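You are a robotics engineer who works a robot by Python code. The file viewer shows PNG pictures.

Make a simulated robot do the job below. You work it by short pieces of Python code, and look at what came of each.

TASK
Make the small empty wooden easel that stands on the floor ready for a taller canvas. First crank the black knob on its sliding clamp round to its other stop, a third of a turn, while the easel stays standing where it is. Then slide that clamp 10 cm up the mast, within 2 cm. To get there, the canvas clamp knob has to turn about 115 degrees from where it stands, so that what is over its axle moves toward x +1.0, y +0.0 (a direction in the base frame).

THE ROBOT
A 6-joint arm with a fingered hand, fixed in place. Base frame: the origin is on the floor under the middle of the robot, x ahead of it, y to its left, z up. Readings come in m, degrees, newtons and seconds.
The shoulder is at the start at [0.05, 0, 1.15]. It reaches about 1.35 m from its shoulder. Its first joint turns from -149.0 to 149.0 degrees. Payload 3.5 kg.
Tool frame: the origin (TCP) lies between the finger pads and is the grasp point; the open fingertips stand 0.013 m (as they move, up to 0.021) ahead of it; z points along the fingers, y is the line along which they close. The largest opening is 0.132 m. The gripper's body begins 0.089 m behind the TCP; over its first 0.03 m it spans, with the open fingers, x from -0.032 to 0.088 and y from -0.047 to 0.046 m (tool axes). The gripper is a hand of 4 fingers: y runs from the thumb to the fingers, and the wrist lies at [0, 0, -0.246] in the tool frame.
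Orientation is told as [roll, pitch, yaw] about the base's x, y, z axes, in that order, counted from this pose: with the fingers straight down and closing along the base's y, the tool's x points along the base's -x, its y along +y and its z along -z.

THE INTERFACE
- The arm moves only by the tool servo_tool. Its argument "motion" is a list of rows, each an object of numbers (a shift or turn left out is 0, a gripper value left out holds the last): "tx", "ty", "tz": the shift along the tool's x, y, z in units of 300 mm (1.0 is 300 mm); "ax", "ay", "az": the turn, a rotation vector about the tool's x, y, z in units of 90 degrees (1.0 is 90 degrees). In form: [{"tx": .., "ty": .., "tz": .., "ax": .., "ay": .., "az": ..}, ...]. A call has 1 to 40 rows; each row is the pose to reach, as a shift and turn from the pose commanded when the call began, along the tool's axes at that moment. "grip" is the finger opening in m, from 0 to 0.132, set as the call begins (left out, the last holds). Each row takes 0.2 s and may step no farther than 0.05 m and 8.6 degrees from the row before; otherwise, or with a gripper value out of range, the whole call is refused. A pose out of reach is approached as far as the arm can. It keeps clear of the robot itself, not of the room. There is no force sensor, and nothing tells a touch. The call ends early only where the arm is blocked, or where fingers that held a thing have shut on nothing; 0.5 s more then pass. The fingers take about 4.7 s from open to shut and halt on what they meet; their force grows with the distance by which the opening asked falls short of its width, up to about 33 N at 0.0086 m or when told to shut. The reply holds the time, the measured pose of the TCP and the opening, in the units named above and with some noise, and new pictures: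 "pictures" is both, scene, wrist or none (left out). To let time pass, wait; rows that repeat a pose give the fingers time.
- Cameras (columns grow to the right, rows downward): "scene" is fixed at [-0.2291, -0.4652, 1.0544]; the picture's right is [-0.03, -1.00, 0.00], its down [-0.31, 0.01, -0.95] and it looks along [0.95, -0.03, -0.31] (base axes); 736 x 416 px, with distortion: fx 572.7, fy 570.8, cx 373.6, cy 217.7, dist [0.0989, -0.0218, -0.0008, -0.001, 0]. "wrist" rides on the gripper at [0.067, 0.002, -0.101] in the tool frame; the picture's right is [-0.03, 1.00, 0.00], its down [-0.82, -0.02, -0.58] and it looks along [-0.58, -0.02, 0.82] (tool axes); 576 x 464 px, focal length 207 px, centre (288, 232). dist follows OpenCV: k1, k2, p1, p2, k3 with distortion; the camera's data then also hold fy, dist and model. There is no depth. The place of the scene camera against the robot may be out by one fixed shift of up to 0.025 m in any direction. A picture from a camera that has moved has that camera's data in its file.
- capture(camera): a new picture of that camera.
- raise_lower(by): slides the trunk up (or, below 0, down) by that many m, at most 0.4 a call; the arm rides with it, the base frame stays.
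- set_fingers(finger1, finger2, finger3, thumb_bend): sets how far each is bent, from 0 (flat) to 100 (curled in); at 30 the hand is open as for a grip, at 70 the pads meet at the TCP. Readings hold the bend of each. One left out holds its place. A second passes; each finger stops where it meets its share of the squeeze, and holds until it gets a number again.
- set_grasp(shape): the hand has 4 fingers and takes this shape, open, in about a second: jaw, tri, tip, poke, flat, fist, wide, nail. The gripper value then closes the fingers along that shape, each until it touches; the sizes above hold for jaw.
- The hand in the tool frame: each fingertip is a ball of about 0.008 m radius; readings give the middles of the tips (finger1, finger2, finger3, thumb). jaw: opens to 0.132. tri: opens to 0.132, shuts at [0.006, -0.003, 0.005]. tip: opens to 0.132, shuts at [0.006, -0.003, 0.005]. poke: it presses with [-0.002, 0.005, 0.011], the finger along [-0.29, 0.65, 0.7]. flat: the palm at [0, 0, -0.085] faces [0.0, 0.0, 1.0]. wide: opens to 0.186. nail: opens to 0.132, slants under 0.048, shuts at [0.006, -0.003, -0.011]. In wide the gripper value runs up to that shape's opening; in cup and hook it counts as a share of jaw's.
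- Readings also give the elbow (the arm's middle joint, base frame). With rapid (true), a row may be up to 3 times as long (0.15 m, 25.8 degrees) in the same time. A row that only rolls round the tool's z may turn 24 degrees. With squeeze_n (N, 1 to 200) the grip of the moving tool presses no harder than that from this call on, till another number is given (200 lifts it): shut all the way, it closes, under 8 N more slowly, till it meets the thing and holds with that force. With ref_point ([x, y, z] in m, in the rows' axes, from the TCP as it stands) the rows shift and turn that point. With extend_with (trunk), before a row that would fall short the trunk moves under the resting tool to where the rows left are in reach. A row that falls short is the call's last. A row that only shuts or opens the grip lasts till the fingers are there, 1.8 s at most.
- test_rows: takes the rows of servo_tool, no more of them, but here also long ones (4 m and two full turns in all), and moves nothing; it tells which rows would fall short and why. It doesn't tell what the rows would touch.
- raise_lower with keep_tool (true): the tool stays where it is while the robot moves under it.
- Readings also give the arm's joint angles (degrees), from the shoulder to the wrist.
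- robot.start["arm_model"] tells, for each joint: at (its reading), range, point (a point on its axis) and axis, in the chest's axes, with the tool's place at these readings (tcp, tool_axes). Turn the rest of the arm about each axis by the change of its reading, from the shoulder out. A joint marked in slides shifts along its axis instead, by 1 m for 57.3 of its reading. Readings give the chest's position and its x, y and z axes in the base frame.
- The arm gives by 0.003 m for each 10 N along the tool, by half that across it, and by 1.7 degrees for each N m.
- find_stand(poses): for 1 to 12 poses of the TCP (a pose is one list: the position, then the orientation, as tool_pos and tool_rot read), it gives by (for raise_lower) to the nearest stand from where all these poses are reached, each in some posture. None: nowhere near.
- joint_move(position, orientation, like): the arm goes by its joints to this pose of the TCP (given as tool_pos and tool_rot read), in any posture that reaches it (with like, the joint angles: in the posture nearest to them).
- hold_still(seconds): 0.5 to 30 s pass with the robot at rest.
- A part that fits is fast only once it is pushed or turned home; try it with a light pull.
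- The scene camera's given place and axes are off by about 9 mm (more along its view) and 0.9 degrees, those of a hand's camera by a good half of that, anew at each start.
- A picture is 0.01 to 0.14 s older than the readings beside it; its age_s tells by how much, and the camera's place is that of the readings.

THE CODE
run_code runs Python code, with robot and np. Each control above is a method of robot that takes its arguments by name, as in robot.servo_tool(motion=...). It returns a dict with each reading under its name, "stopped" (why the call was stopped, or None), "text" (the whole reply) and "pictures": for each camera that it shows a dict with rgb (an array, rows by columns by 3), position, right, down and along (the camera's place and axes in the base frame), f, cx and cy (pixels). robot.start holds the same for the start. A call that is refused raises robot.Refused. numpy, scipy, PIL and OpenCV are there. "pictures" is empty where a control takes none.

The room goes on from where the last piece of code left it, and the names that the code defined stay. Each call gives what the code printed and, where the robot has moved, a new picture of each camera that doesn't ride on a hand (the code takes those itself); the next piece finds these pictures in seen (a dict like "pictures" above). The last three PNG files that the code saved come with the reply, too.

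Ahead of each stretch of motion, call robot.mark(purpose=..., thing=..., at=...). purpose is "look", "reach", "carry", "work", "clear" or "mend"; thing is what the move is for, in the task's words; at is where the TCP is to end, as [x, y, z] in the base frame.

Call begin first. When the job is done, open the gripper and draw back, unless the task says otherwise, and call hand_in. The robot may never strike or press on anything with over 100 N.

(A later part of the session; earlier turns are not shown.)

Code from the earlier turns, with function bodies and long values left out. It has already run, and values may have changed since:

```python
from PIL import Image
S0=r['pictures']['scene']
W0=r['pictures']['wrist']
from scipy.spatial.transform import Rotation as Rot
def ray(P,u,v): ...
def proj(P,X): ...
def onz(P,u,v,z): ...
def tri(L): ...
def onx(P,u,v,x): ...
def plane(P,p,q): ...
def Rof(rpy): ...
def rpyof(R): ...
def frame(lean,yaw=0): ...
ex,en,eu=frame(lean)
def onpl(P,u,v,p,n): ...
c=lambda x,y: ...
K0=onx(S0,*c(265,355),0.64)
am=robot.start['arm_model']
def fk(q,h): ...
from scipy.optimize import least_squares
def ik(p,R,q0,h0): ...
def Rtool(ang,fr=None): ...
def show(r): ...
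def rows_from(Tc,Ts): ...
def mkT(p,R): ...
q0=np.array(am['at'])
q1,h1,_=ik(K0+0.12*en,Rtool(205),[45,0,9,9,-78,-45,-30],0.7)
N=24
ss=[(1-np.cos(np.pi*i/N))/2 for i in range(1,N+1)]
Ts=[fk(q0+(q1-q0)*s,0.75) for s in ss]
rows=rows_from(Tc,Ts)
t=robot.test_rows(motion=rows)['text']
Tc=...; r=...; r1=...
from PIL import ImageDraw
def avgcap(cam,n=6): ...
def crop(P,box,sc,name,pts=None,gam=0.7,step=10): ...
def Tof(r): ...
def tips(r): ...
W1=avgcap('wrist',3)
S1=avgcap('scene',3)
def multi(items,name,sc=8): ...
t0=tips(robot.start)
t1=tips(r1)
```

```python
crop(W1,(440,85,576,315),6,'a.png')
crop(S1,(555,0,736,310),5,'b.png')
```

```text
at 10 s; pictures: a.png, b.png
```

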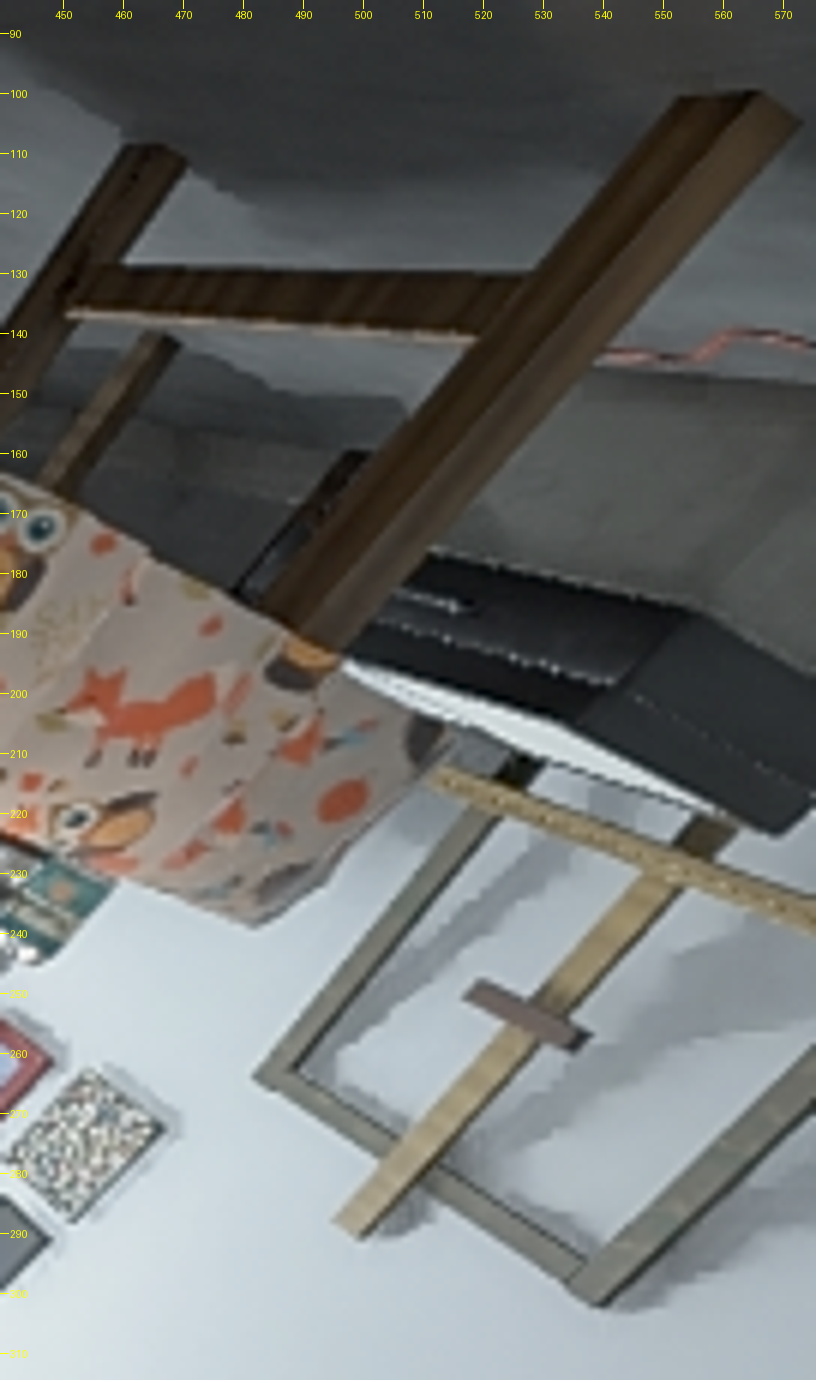

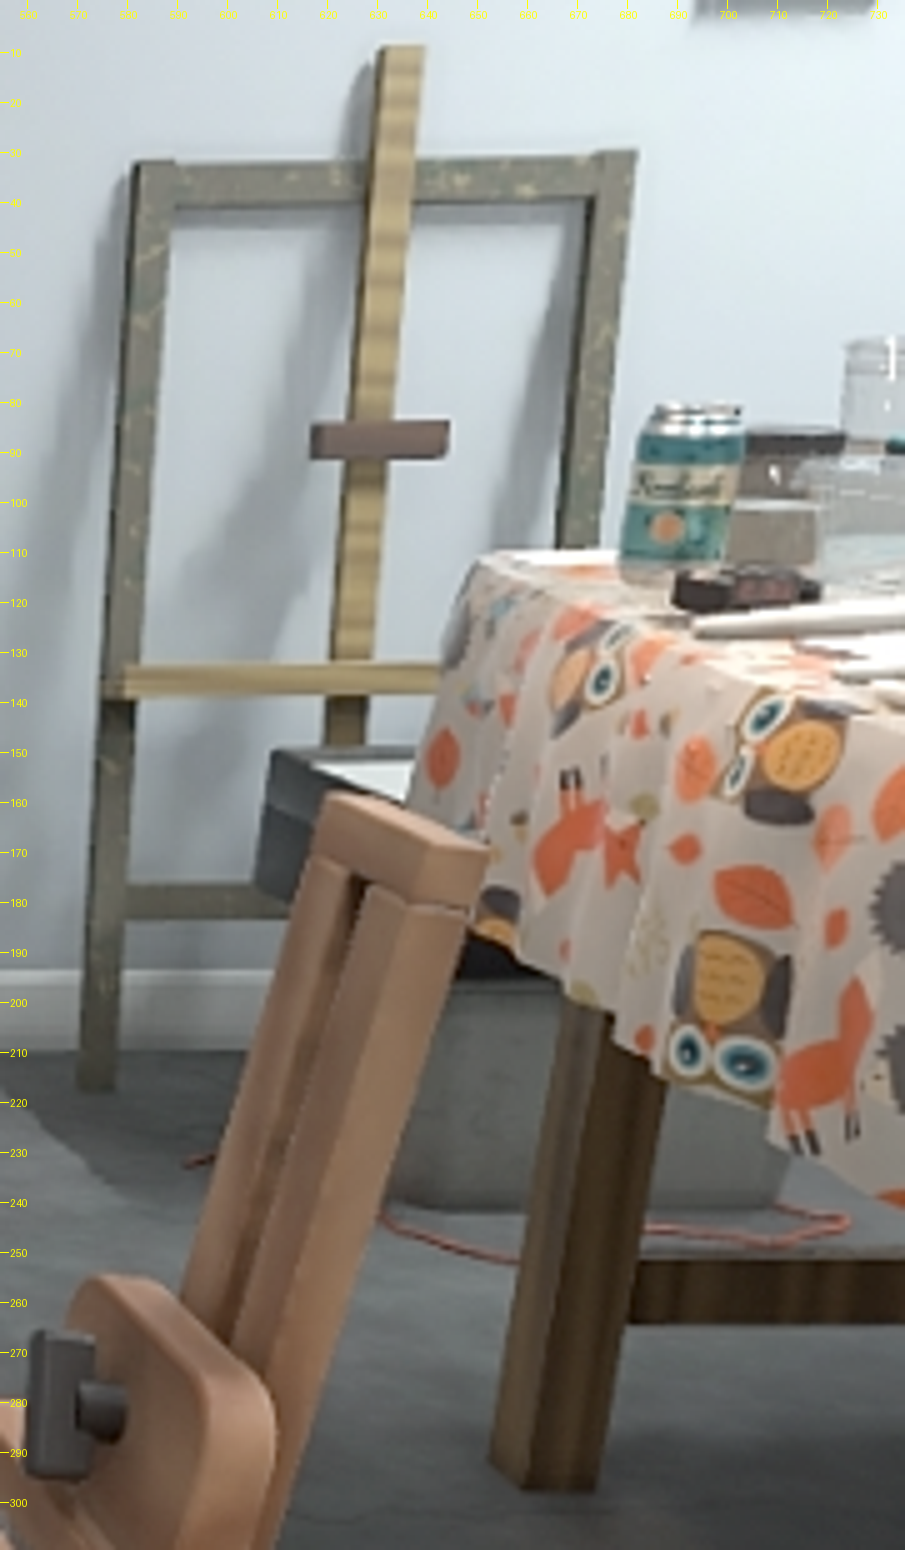

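```python
def corr(P,x):
    A=np.stack([P['right'],P['down'],P['along']],1);Q=dict(P)
    Q['position']=P['position']+A@x[:3];B=A@Rot.from_rotvec(x[3:6]).as_matrix()
    Q['right'],Q['down'],Q['along']=B.T;return Q
views={'W0':W0,'W1':W1,'S':S1}
known=[('W1',t1[i],p,1.2) for i,p in enumerate([(338.3,192.7),(333,239),(229,242),(217,196.5)])]
known+=[('W0',t0[i],p,2) for i,p in [(0,(397,191.5)),(2,(181,245)),(3,(161.5,199))]]
known+=[('S',t0[i],p,0.8) for i,p in enumerate([(79.3,124.3),(89.7,120.8),(180.8,121.7),(173.7,125.3)])]
known+=[('S',t1[i],p,0.8) for i,p in enumerate([(492,256.3),(494,235.3),(507.5,231.3),(505.7,254.3)])]
obs={'f1':{'W1':(497.5,289.3),'S':(634.7,8.5)},'f2':{'W1':(481.5,264),'S':(682,29.3)},'f3':{'W1':(539,302),'S':(582,31.7)},'f4':{'W1':(527,253.5),'S':(630.5,87.5)},
'g1':{'W1':(565,99.5),'S':(659.5,297.5),'W0':(83,293.5)},'g2':{'W1':(573,105),'S':(652,292)},'g3':{'W1':(553,100.5),'S':(673.5,297.5)},
'mt+':{'W1':(272.3,245),'S':(619.8,158.5)},'mt-':{'W1':(234,233.3),'S':(640,169)},'mj+':{'W1':(276,237.3),'S':(616.7,170.3)},'mj-':{'W1':(237,224.5),'S':(636,180.3)},
'bt+':{'W1':(408,121),'S':(548.3,279)},'bb+':{'W1':(422.3,102),'S':(545.3,290.5)},'bt-':{'W1':(222,17.5),'S':(592.5,335.5)},
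'u1':{'W1':(474.5,67),'S':(548,304.5)},'u2':{'W1':(454.5,54.5),'S':(552,312)},
'k':{'W1':(311,121.3),'S':(561,280)},'kt':{'W1':(311,147.5),'S':(562,265.7)},'kb':{'W1':(311,93),'S':(560,294.2)}}
def BA():
    names=list(obs);X0=np.array([tri([(views[v],*p) for v,p in obs[n].items()])[0] for n in names])
    def V(x): return {k:corr(P,x[:6] if k[0]=='W' else x[6:12]) for k,P in views.items()}
    def f(x):
        vs=V(x);X=x[12:].reshape(-1,3);res=[x[:6]/[.004,.004,.008,.008,.008,.008],x[6:12]/[.014,.014,.02,.014,.014,.014]]
        for v,Y,p,s in known: res.append((proj(vs[v],Y)[0]-p)/s)
        for n,Y in zip(names,X):
            for v,p in obs[n].items(): res.append((proj(vs[v],Y)[0]-p)/0.9)
            if n[0]=='g':res.append([Y[2]/0.003])
        return np.concatenate(res)
    s=least_squares(f,np.r_[np.zeros(12),X0.ravel()],loss='soft_l1',f_scale=2)
    C=np.sqrt(np.diag(np.linalg.inv(s.jac.T@s.jac)))
    print(s.cost,s.x[:6],s.x[6:12]);vs=V(s.x);pts=dict(zip(names,s.x[12:].reshape(-1,3)))
    for i,n in enumerate(names):print(n,pts[n],C[12+3*i:15+3*i],[np.round(proj(vs[v],pts[n])[0]-p,1) for v,p in obs[n].items()])
    print([np.round(proj(vs[v],Y)[0]-p,1) for v,Y,p,_ in known])
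    return s.x[:6],s.x[6:12],vs,pts
xw,xs,vs,pts=BA()
def line3(A,B):
    n1,_=plane(*A);n2,_=plane(*B);d=np.cross(n1,n2);d/=np.linalg.norm(d);return d*np.sign(d[2])
d=line3((vs['W1'],(237,224.5),(312,0)),(vs['S'],(636,180.3),(568.5,415)));print(d,np.degrees(np.arcsin(d[1])))
print(pts['bt+']-pts['bt-'],pts['kt']-pts['kb'])
crop(S1,(515,290,640,416),9,'a.png')
```

```text
12.93554434377111 [ 0.0047  0.0036 -0.0162 -0.002   0.0028  0.0069] [ 0.0015  0.0102 -0.0088 -0.0006 -0.0132 -0.0016]
f1 [ 3.1593 -1.9522  1.1349] [0.0591 0.0322 0.0116] [array([-0., -0.]), array([-0., -0.])]
f2 [ 3.1604 -2.225   1.0217] [0.0594 0.0374 0.0106] [array([-0. , -0.2]), array([-0.1, -0.1])]
f3 [ 3.164  -1.6854  1.0218] [0.0618 0.0285 0.01  ] [array([0. , 0.1]), array([0.1, 0.1])]
f4 [ 3.0607 -1.9507  0.7243] [0.0579 0.0331 0.008 ] [array([-0. , -0.1]), array([-0., -0.])]
g1 [ 1.8941 -1.6575  0.0002] [0.0101 0.0127 0.0029] [array([0.4, 0.2]), array([0.2, 0.1]), array([-0.2, -0.1])]
g2 [ 1.9482 -1.6532  0.0001] [0.0126 0.0131 0.0029] [array([ 0.1, -0.2]), array([ 0.1, -0.2])]
g3 [ 1.8949 -1.7105 -0.0006] [0.0122 0.0133 0.0029] [array([-0.4,  0.2]), array([-0.4,  0.2])]
mt+ [ 0.687  -0.8835  0.843 ] [0.0019 0.0018 0.0015] [array([0. , 0.4]), array([0.2, 0.3])]
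mt- [ 0.6156 -0.883   0.8429] [0.0018 0.0016 0.0014] [array([-0. , -0.2]), array([-0.1, -0.2])]
mj+ [ 0.6865 -0.8807  0.8238] [0.0019 0.0018 0.0015] [array([0. , 0.1]), array([0.1, 0.1])]
mj- [ 0.616  -0.8802  0.8244] [0.0017 0.0016 0.0014] [array([0. , 0.4]), array([0.1, 0.3])]
bt+ [ 0.7542 -0.811   0.5978] [0.0019 0.0025 0.0012] [array([0. , 0.1]), array([0. , 0.2])]
bb+ [ 0.7548 -0.8075  0.5774] [0.002  0.0026 0.0013] [array([-0. , -0.6]), array([ 0.1, -1.6])]
bt- [ 0.5447 -0.8134  0.5989] [0.0011 0.0015 0.001 ] [array([ 0. , -0.2]), array([ 0.1, -0.4])]
u1 [ 0.8017 -0.8316  0.5198] [0.0025 0.003  0.0018] [array([-0. ,  0.2]), array([-0.1,  0.5])]
u2 [ 0.7714 -0.8303  0.5214] [0.0021 0.0028 0.0017] [array([ 0. , -0.3]), array([ 0.1, -0.6])]
k [ 0.6516 -0.7969  0.6421] [0.0011 0.0019 0.0009] [array([0. , 0.1]), array([-0. ,  0.3])]
kt [ 0.6631 -0.8002  0.6644] [0.0012 0.0019 0.001 ] [array([-0. , -0.1]), array([-0. , -0.2])]
kb [ 0.6405 -0.7935  0.6209] [0.001  0.0019 0.001 ] [array([0. , 0.2]), array([-0. ,  0.3])]
[array([-1. ,  1.7]), array([ 0.6, -0.3]), array([-0.6,  0.8]), array([-0. ,  0.5]), array([ 1.1, -1.9]), array([ 0.7, -3. ]), array([ 1.6, -1.9]), array([0.1, 0.1]), array([0.2, 0.3]), array([-0.3, -0. ]), array([-0.1, -0.5]), array([-0.5,  0. ]), array([-0.4,  0.9]), array([ 0.4, -0.1]), array([ 0.2, -0.2])]
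[ 0.0098 -0.1474  0.989 ] -8.478190213876001
[ 0.2094  0.0023 -0.0011] [ 0.0225 -0.0067  0.0435]
at 10 s; pictures: a.png
```

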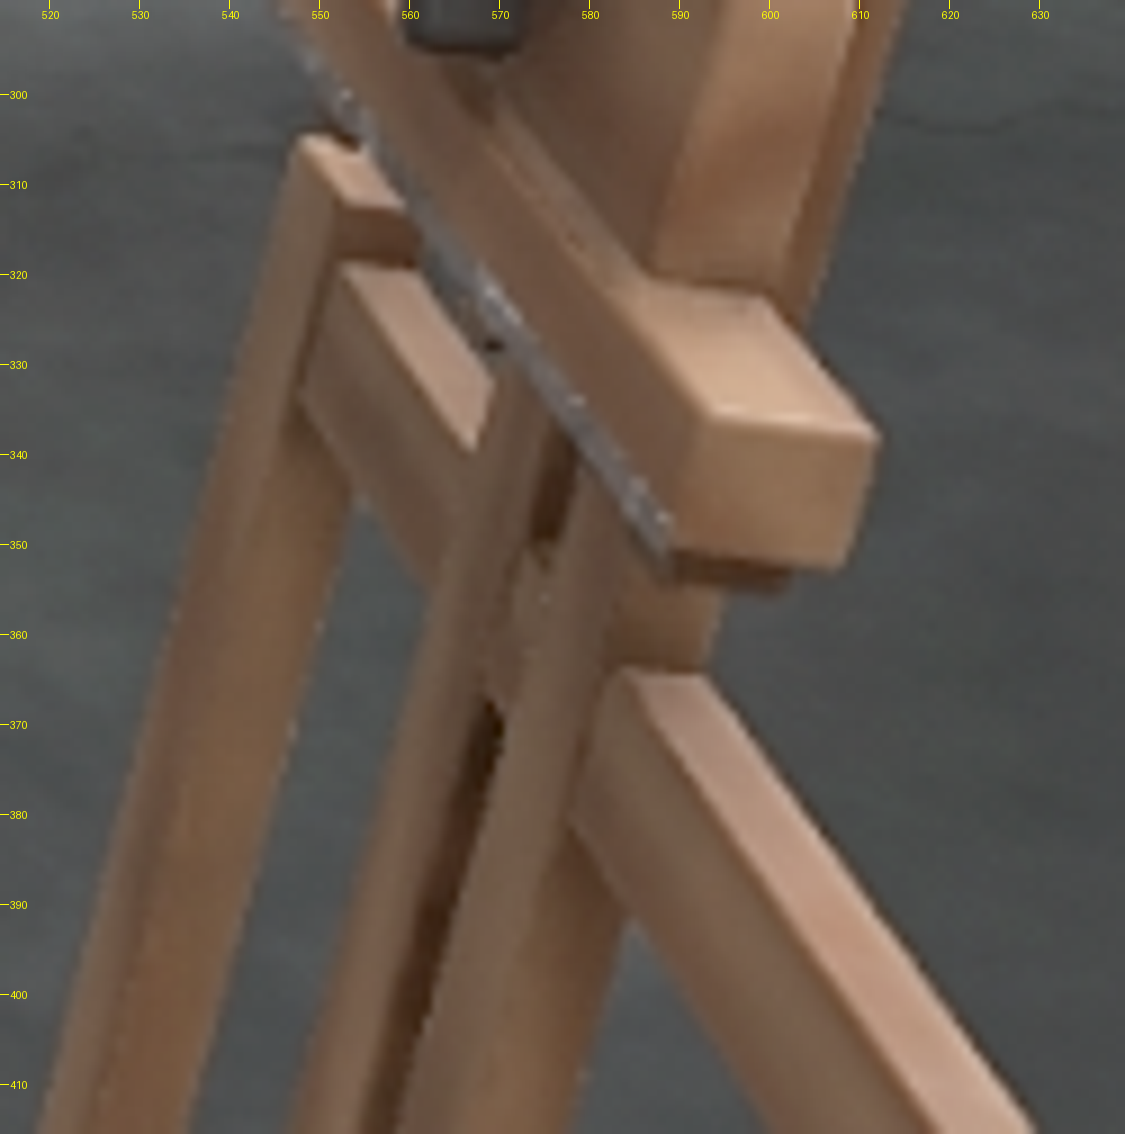

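```python
K=(pts['k']+pts['kt']+pts['kb'])/3
G=K-0.005*en
robot.mark(purpose='reach',thing='canvas clamp knob',at=[float(x) for x in G])
r2=robot.raise_lower(by=-0.071);show(r2);Tc[2,3]-=0.071
W2=avgcap('wrist',4);S2=avgcap('scene',3);t2=tips(r2)
P_=[pts[n] for n in pts]+list(t2)
crop(corr(W2,xw),(205,60,445,300),5,'a.png',P_)
crop(corr(S2,xs),(470,240,620,370),8,'b.png',P_+[pts['kt']-0.018*en,pts['kb']-0.018*en,K-0.03*en])
```

```text
{'t': 11.3, 'stopped': None, 'tool_pos': [0.6412, -0.6825, 0.6424], 'tool_rot': [-70.4, -63.6, -17.4], 'gripper_width': 0.0595, 'joint angles': [36.6, 0.0, 7.5, 7.1, -79.3, -53.7, -31.5], 'chest position': [-0.0001, -0.0002, 0.6783], 'fingertips': [[0.0181, 0.0377, 0.0046], [-0.0169, 0.039, 0.0051], [-0.0184, -0.0376, 0.0052], [0.0181, -0.0378, 0.0056]]}
at 11 s; pictures: scene, a.png, b.png
```

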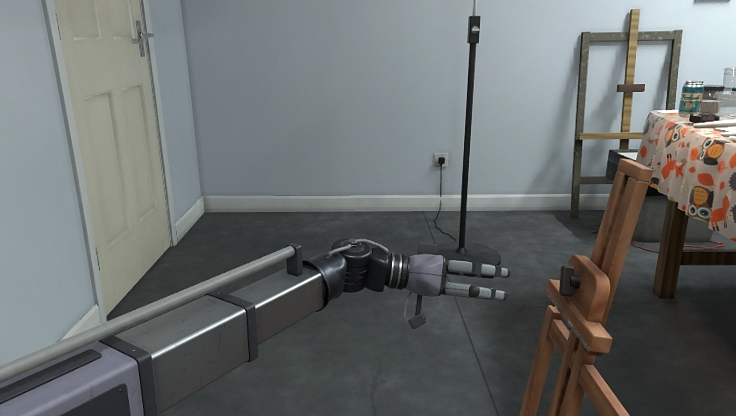

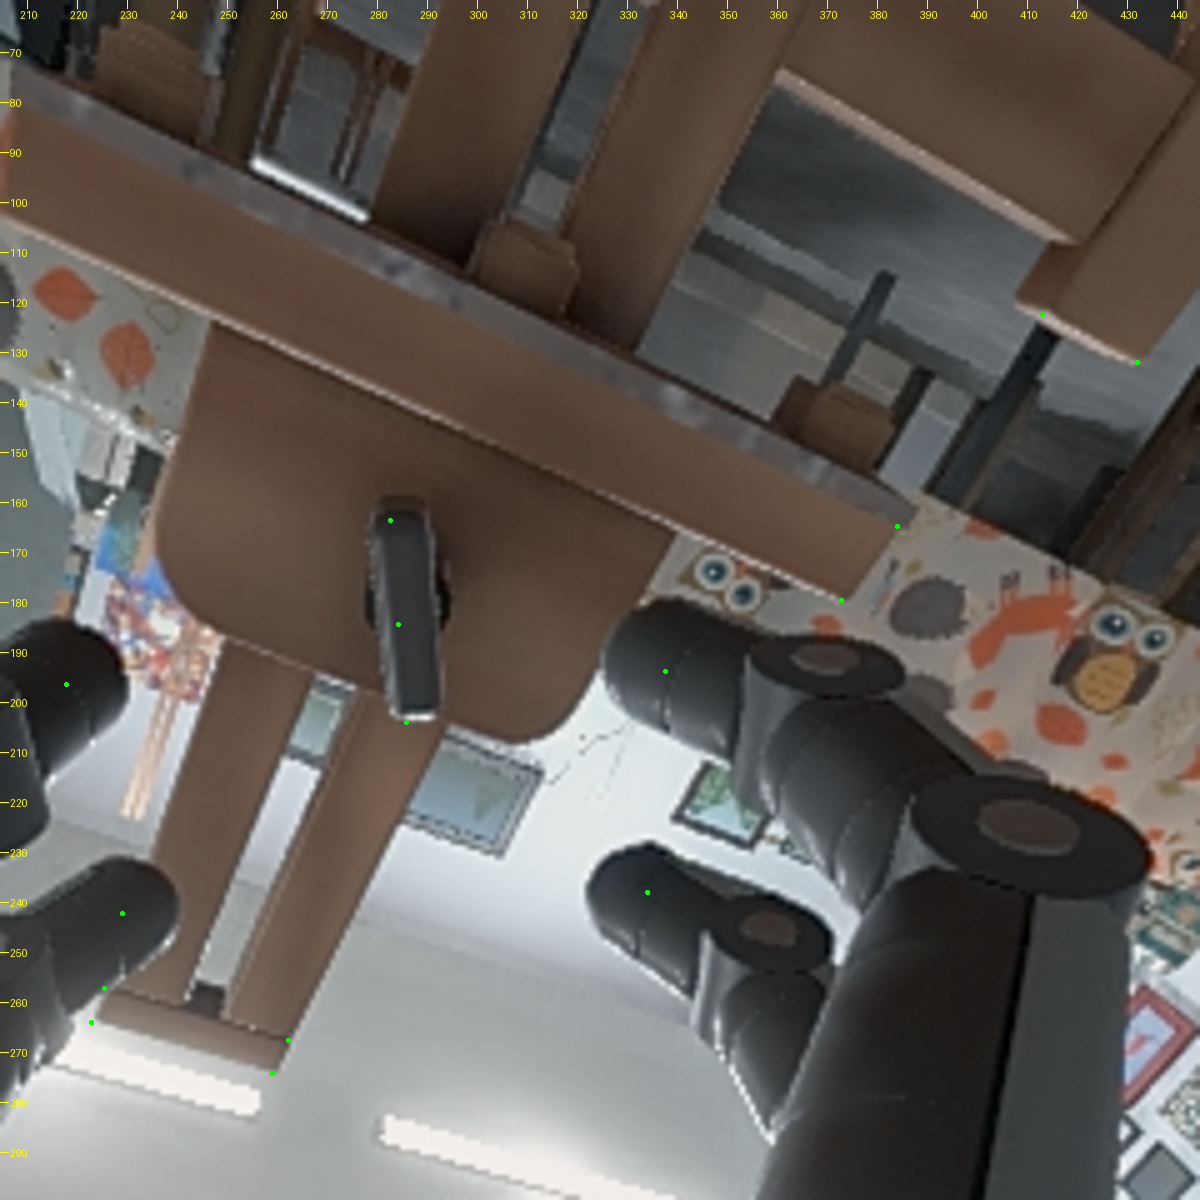

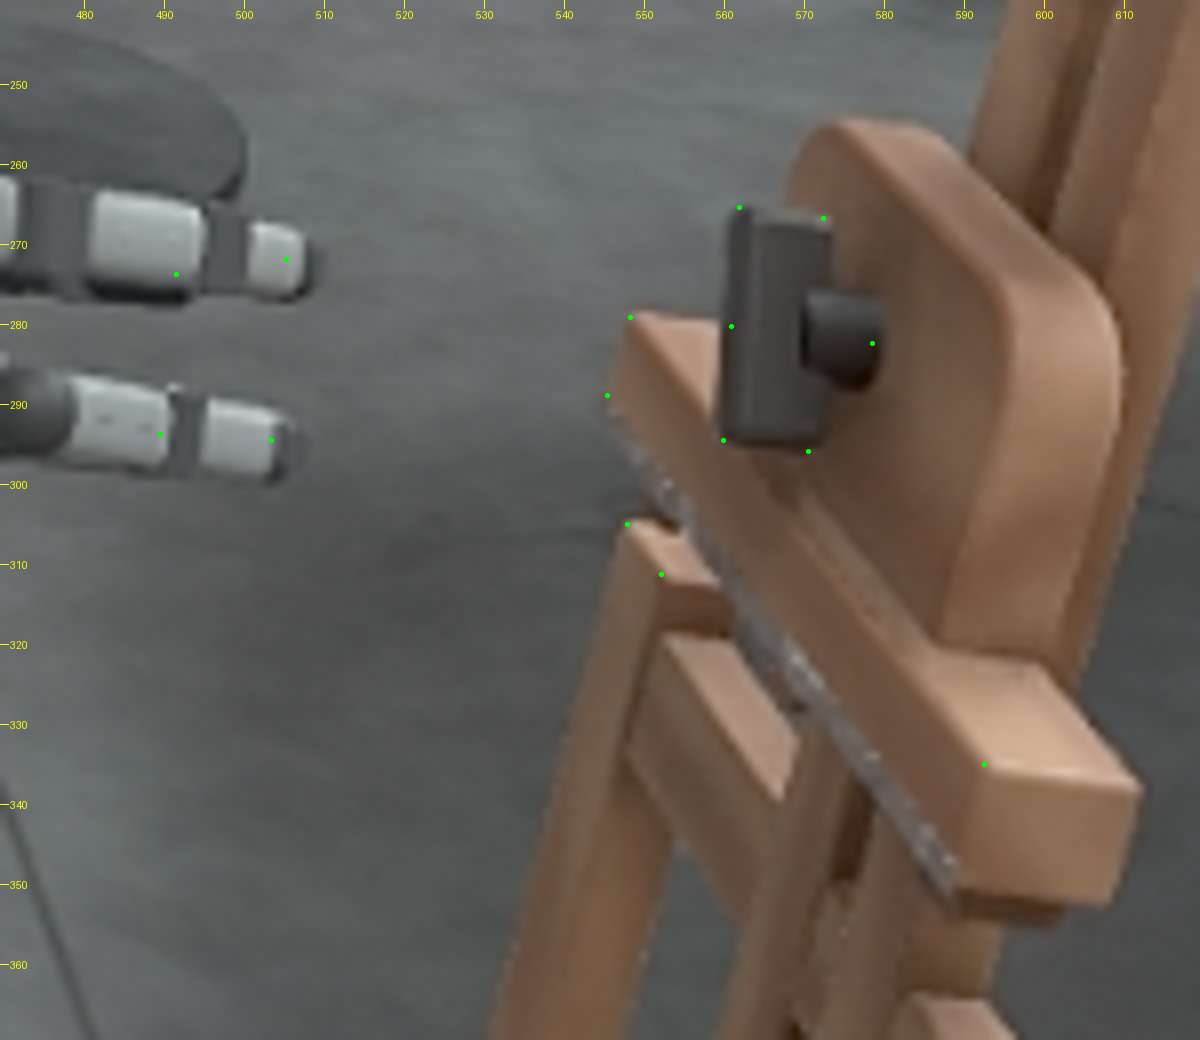

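```python
views['W2']=W2
for n,p in {'k':(286,183.5),'kt':(287.3,203),'kb':(284.3,162.5),'bt+':(373,179.5),'u1':(432,132),'mt+':(259,274),'mt-':(223.5,263.5),'mj+':(262,267.5),'mj-':(226,256.5)}.items(): obs[n]['W2']=p
known+=[('S',t2[2],(504.7,271.9),0.8),('S',t2[3],(502.7,294.7),0.8)]
import io,contextlib
with contextlib.redirect_stdout(io.StringIO()): xw,xs,vs,pts=BA()
K=(pts['k']+pts['kt']+pts['kb'])/3;w=pts['kt']-pts['kb'];a0=np.degrees(np.arctan2(w@ex,w@eu));print(K,a0,np.linalg.norm(w))
G=K-0.005*en;print(G,Tc[:3,3])
assert abs(G[2]-Tc[2,3])<0.002
G[2]=Tc[2,3]
def ease(N): return [(1-np.cos(np.pi*i/N))/2 for i in range(1,N+1)]
def go(Ts,**kw):
    global Tc
    rows=rows_from(Tc,Ts);t=robot.test_rows(motion=rows)['text']
    if 'would fall short' in t: print(t);return None
    r=robot.servo_tool(motion=rows,**kw);show(r);Tc=Ts[-1].copy();return r
p0=Tc[:3,3].copy()
robot.mark(purpose='reach',thing='canvas clamp knob',at=[float(x) for x in G])
r3=go([mkT(p0+(G-p0)*s,Rtool(205+(a0+180-205)*s)) for s in ease(10)],grip=0.036)
W3=avgcap('wrist',3);S3=avgcap('scene',3);t3=tips(r3)
P_=[pts[n] for n in pts]+list(t3)
crop(corr(W3,xw),(190,130,370,300),6,'a.png',P_+[pts['kt']-0.01*en,pts['kb']-0.01*en],gam=0.55)
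crop(corr(S3,xs),(510,240,620,350),9,'b.png',P_)
```

```text
[ 0.6526 -0.7985  0.6419] 27.08447437434662 0.0497708995037534
[ 0.6526 -0.8035  0.6411] [ 0.64   -0.6824  0.6425]
{'t': 13.7, 'stopped': None, 'tool_pos': [0.6543, -0.8045, 0.6429], 'tool_rot': [-72.6, -61.7, -15.7], 'gripper_width': 0.0364, 'joint angles': [42.8, 0.0, 10.1, 9.7, -79.0, -47.9, -34.6], 'chest position': [0.0006, 0.0014, 0.6762], 'fingertips': [[0.0182, 0.0262, 0.0051], [-0.0182, 0.0265, 0.0052], [-0.0178, -0.0254, 0.0045], [0.0183, -0.0256, 0.004]]}
at 14 s; pictures: scene, a.png, b.png
```

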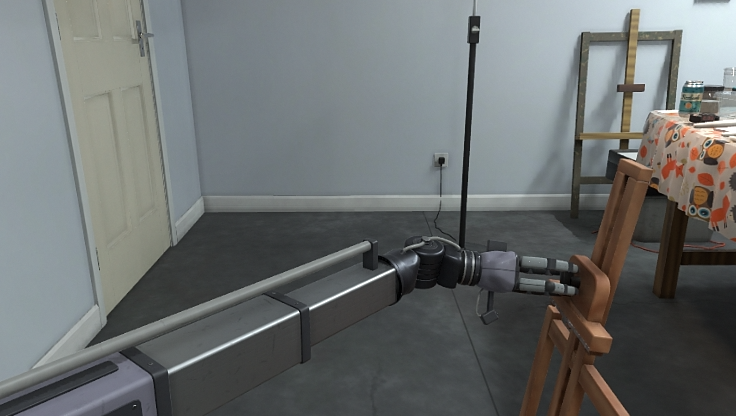

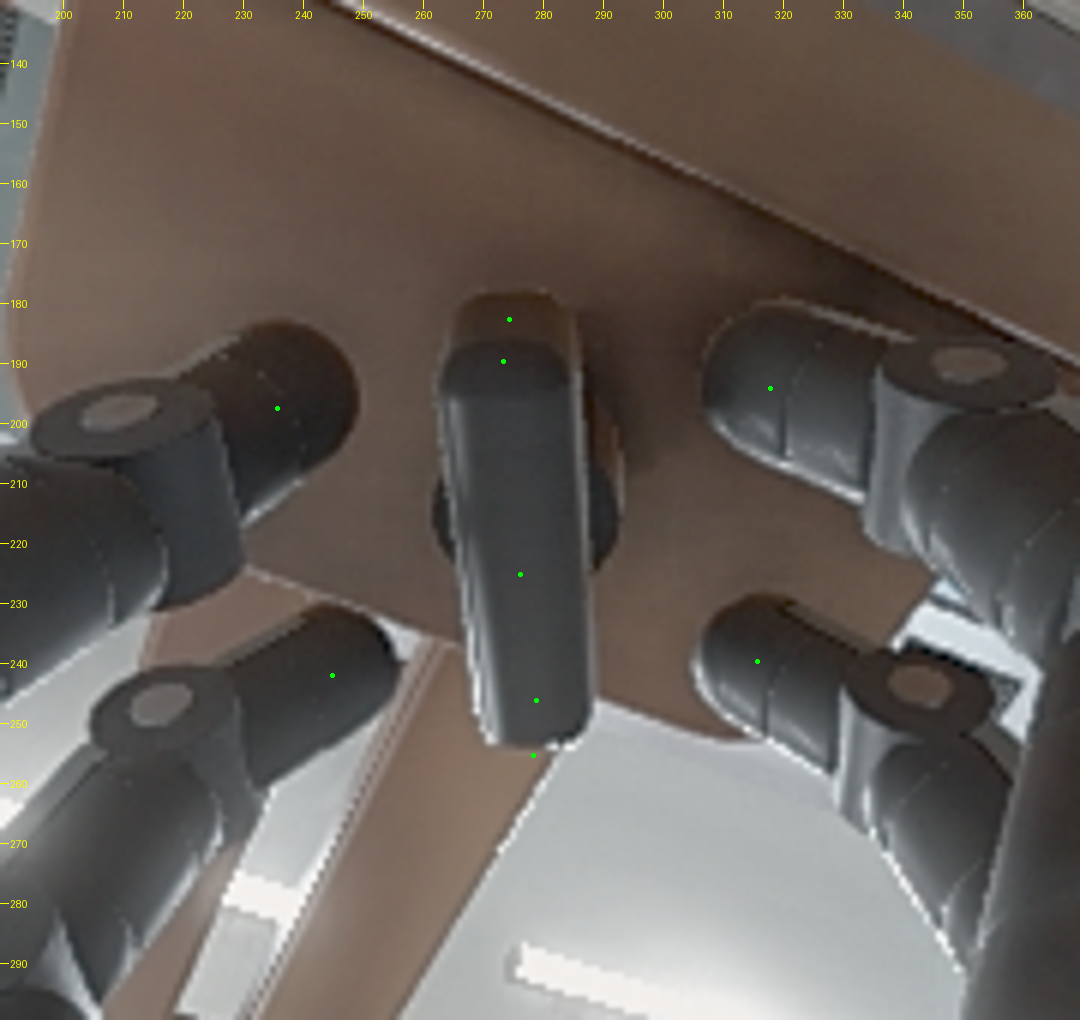

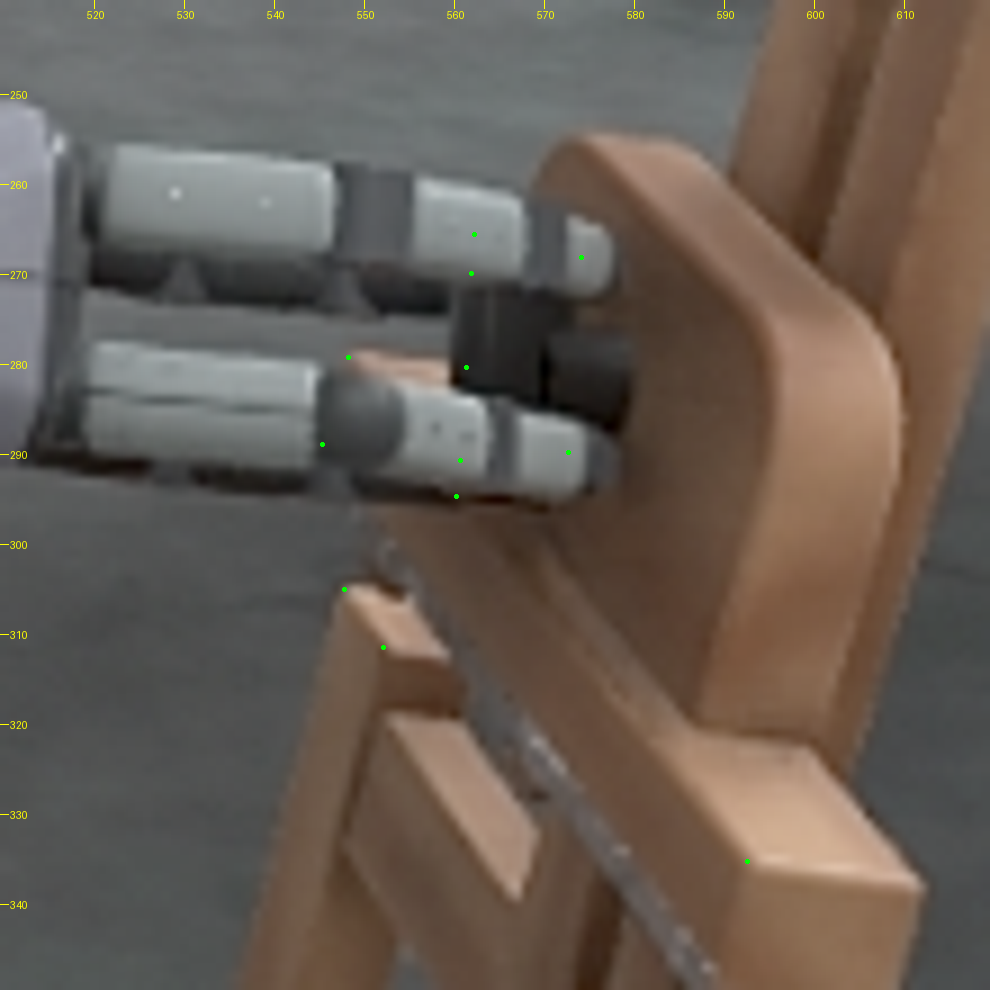

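```python
import itertools
sph=np.array([[np.cos(a)*np.cos(b),np.sin(a)*np.cos(b),np.sin(b)] for a in np.linspace(0,2*np.pi,24,endpoint=False) for b in np.linspace(-np.pi/2,np.pi/2,13)])
def wing(K,a,L,Tk,D,r):
    R=Rtool(a);cs=np.array([[sx*(L/2-r),sy*(Tk/2-r),z] for sx in(-1,1) for sy in(-1,1) for z in(r,D-r)])
    return ((cs[:,None]+r*sph[None]).reshape(-1,3))@R.T+K
ext=[(corr(W1,xw),(303.3,318.6,92.0,148.2)),(corr(W2,xw),(278.3,293.0,158.6,203.4)),(corr(W3,xw),(262.3,288.8,177.7,254.2)),(corr(S1,xs),(559.2,573.7,265.3,296))]
for r_ in(0.002,0.0035):
    def f(x):
        X=wing(x[:3],a0,*x[3:6],r_);o=[]
        for P,e in ext:
            u=proj(P,X);o+=list(np.array([u[:,0].min(),u[:,0].max(),u[:,1].min(),u[:,1].max()])-e)
        return o
    s=least_squares(f,np.r_[K,0.05,0.012,0.018]);print(s.x,np.round(s.fun,1))
    Kf=s.x[:3];wd=s.x[3:6]
    # tool pose from the averaged camera pose
    T3=Tof(r3);print('in tool',T3[:3,:3].T@(Kf-T3[:3,3]), T3[:3,:3].T@(W3['position']-T3[:3,3]),Tof(robot.start)[:3,:3].T@(W0['position']-robot.start['tool_pos']))
print(robot.capture(camera='wrist')['text'])
```

```text
[ 0.6531 -0.7995  0.6421  0.0509  0.0141  0.0172] [ 0.4  0.4 -0.2 -0.5 -0.6 -0.6 -0.5 -0.   0.1  0.1  0.5  0.3  0.3  0.3
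 -0.3  0.1]
in tool [ 0.0019 -0.0004 -0.0049] [ 0.069   0.0032 -0.0996] [ 0.0665  0.001  -0.0997]
[ 0.6531 -0.7988  0.6422  0.0514  0.0143  0.0186] [ 0.3  0.3 -0.3 -0.4 -0.6 -0.6 -0.4 -0.1  0.2  0.1  0.5  0.3  0.3  0.4
 -0.3  0.2]
in tool [ 0.0019 -0.0004 -0.0055] [ 0.069   0.0032 -0.0996] [ 0.0665  0.001  -0.0997]
taken
at 14 s; pictures: none, as the robot has not moved
```

```python
robot.mark(purpose='work',thing='canvas clamp knob',at=[float(x) for x in Tc[:3,3]])
D=mkT([0.0015,0,0],Rot.from_rotvec([0,0.0015/0.2463,0]).as_matrix())
r4=go([Tc@D]*3,grip=0.0,squeeze_n=30)
W4=avgcap('wrist',3);S4=avgcap('scene',3)
P_=[pts[n] for n in pts]+list(tips(r4))
crop(corr(W4,xw),(190,130,370,300),6,'a.png',P_,gam=0.55)
crop(corr(S4,xs),(500,150,670,370),5,'b.png',P_)
```

```text
{'t': 14.8, 'stopped': None, 'tool_pos': [0.6527, -0.8038, 0.6416], 'tool_rot': [-71.8, -61.7, -16.2], 'gripper_width': 0.0108, 'joint angles': [42.9, 0.0, 10.1, 9.6, -78.5, -47.9, -34.9], 'chest position': [0.0006, 0.0014, 0.6762], 'fingertips': [[0.0181, 0.0136, 0.0066], [-0.0185, 0.0138, 0.0059], [-0.0172, -0.0139, 0.0056], [0.0177, -0.0144, 0.0062]]}
at 15 s; pictures: scene, a.png, b.png
```

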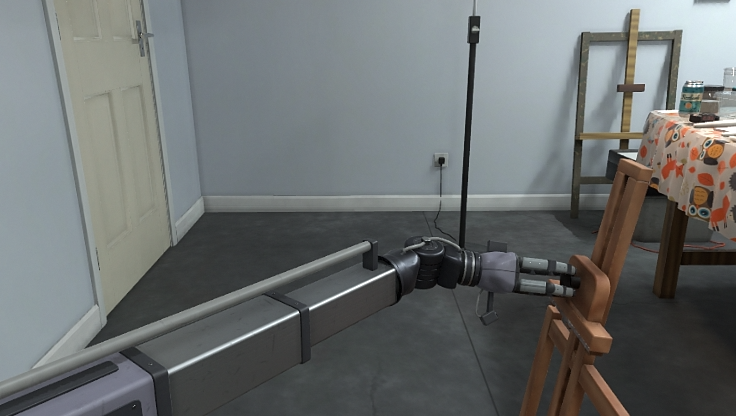

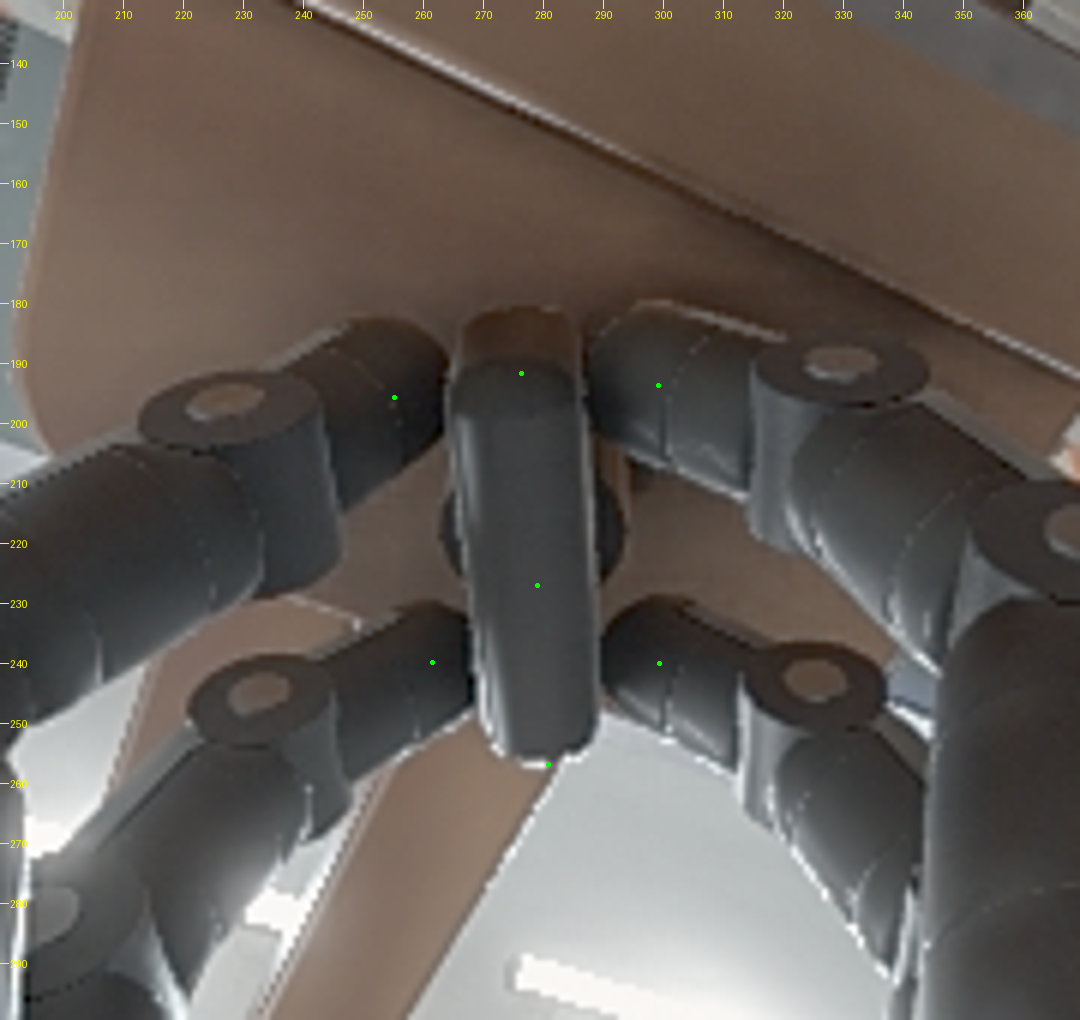

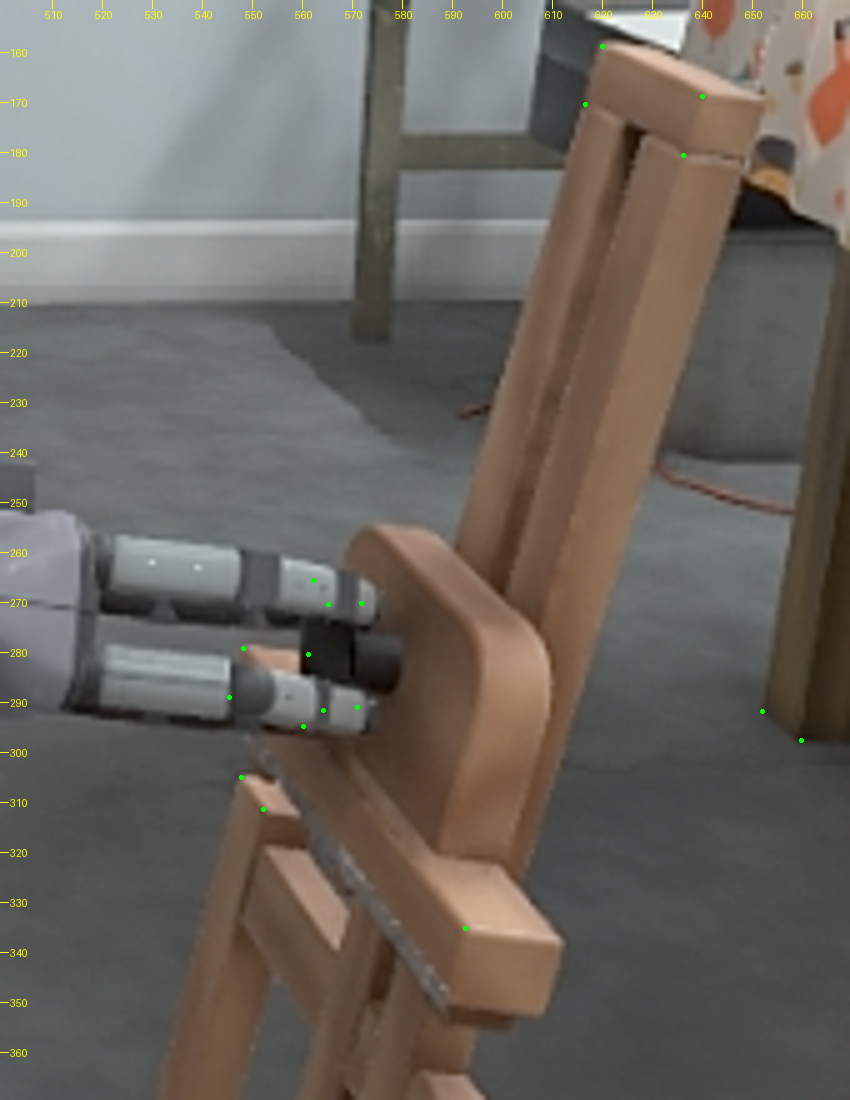

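```python
def roll(a): return mkT([0,0,0],Rot.from_euler('z',a,degrees=True).as_matrix())
print('top moves toward',(Tc@roll(-5))[:3,:3]@(Tc[:3,:3].T@eu)-eu)
robot.mark(purpose='work',thing='canvas clamp knob',at=[float(x) for x in Tc[:3,3]])
r5=go([Tc@roll(-115*s) for s in ease(22)])
W5=avgcap('wrist',3);S5=avgcap('scene',3)
P_=[pts[n] for n in pts]+list(tips(r5))
crop(corr(W5,xw),(190,130,370,300),6,'a.png',P_,gam=0.55)
crop(corr(S5,xs),(500,150,670,370),5,'b.png',P_)
print(Rot.from_matrix(Tof(r4)[:3,:3].T@Tof(r5)[:3,:3]).as_rotvec(degrees=True))
```

```text
top moves toward [ 0.0872  0.0003 -0.0038]
{'t': 19.5, 'stopped': None, 'tool_pos': [0.6512, -0.8048, 0.642], 'tool_rot': [-75.7, 51.2, 11.2], 'gripper_width': 0.0108, 'joint angles': [43.0, 0.0, 10.0, 9.6, -77.9, -47.7, -150.3], 'chest position': [-0.0008, -0.001, 0.679], 'fingertips': [[0.0189, 0.0116, 0.005], [-0.0175, 0.0111, 0.0045], [-0.0181, -0.0125, 0.0047], [0.0188, -0.0119, 0.0037]]}
[  -0.4619    0.0209 -114.9899]
at 19 s; pictures: scene, a.png, b.png
```

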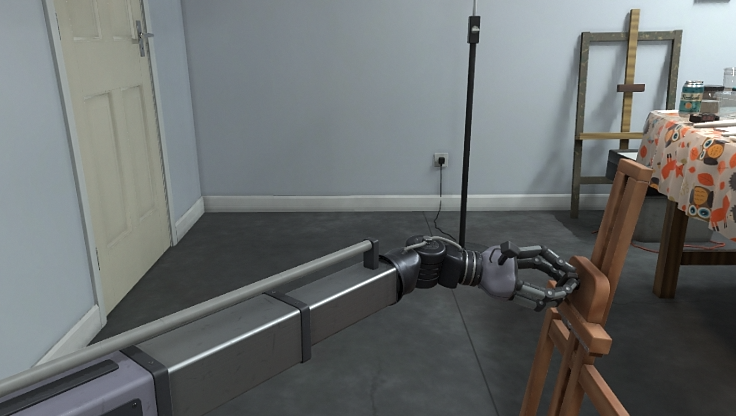

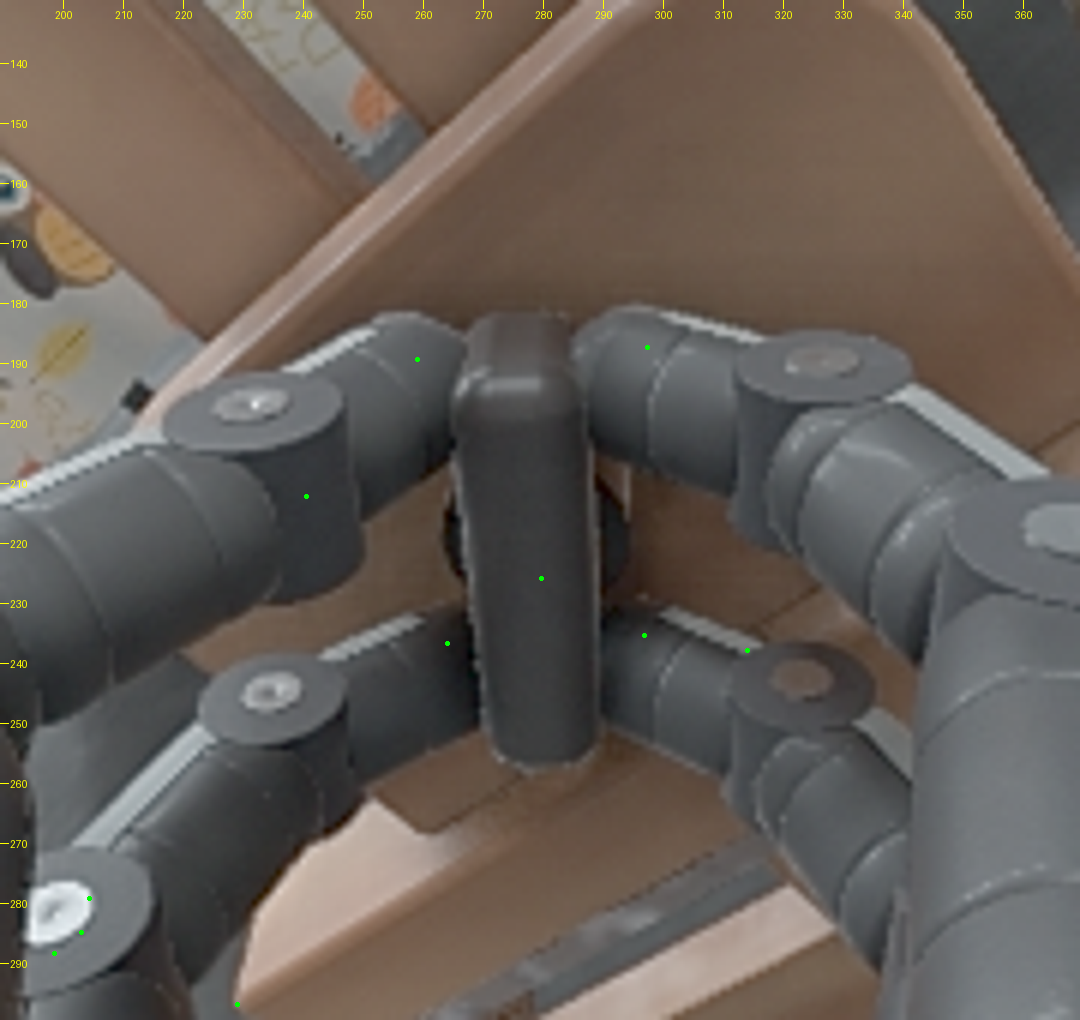

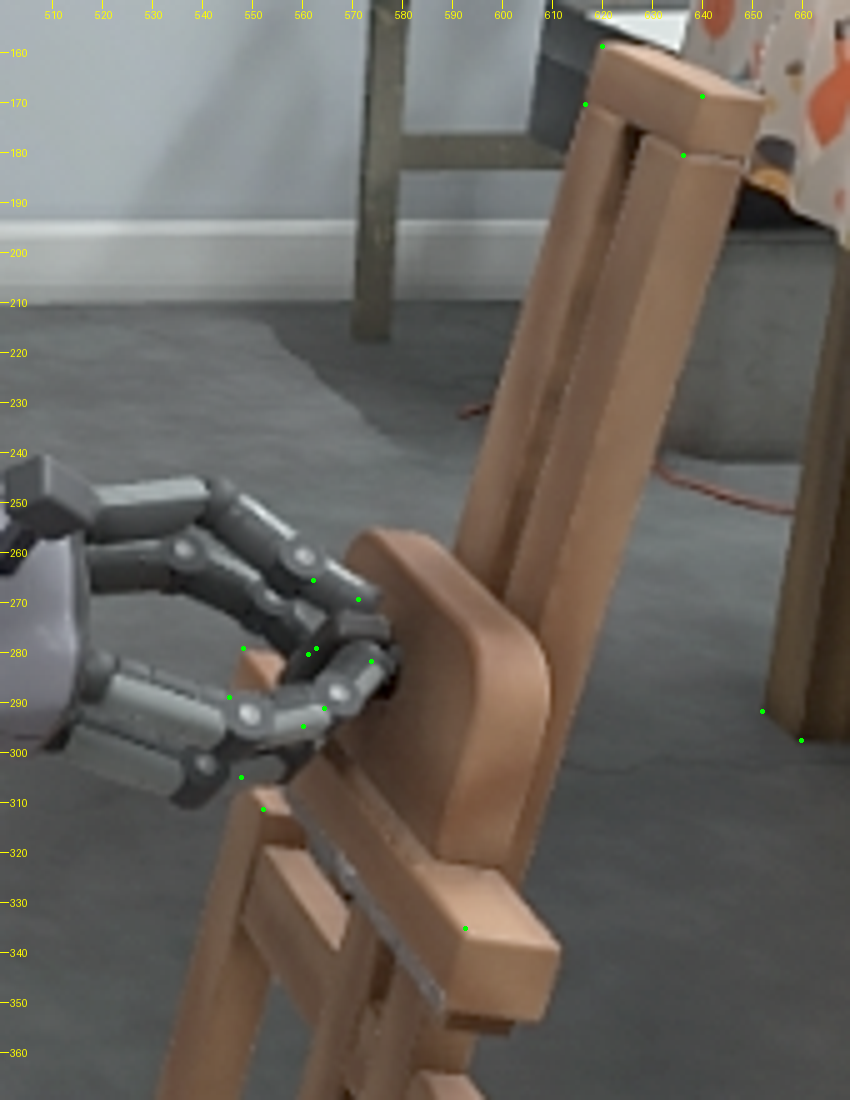

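```python
r6=go([Tc@roll(-6*s) for s in ease(4)])
W6=avgcap('wrist',3);S6=avgcap('scene',3)
P_=[pts[n] for n in pts]
crop(corr(W6,xw),(190,130,370,300),6,'a.png',None,gam=0.55)
crop(corr(S6,xs),(500,150,670,370),5,'b.png',P_)
print(Rot.from_matrix(Tof(r4)[:3,:3].T@Tof(r6)[:3,:3]).as_rotvec(degrees=True),r5['bend'],r6['bend'])
```

```text
{'t': 20.5, 'stopped': None, 'tool_pos': [0.6513, -0.8048, 0.6421], 'tool_rot': [-73.5, 56.8, 13.6], 'gripper_width': 0.0108, 'joint angles': [43.0, 0.0, 10.1, 9.7, -77.9, -48.0, -156.0], 'chest position': [-0.0008, -0.001, 0.679], 'fingertips': [[0.0189, 0.0116, 0.005], [-0.0175, 0.0111, 0.0045], [-0.0181, -0.0125, 0.0047], [0.0188, -0.0119, 0.0037]]}
[  -0.5085    0.3411 -120.7631] [69.0, 69.0, 68.0, 66.0] [69.0, 69.0, 68.0, 66.0]
at 21 s; pictures: scene, a.png, b.png
```

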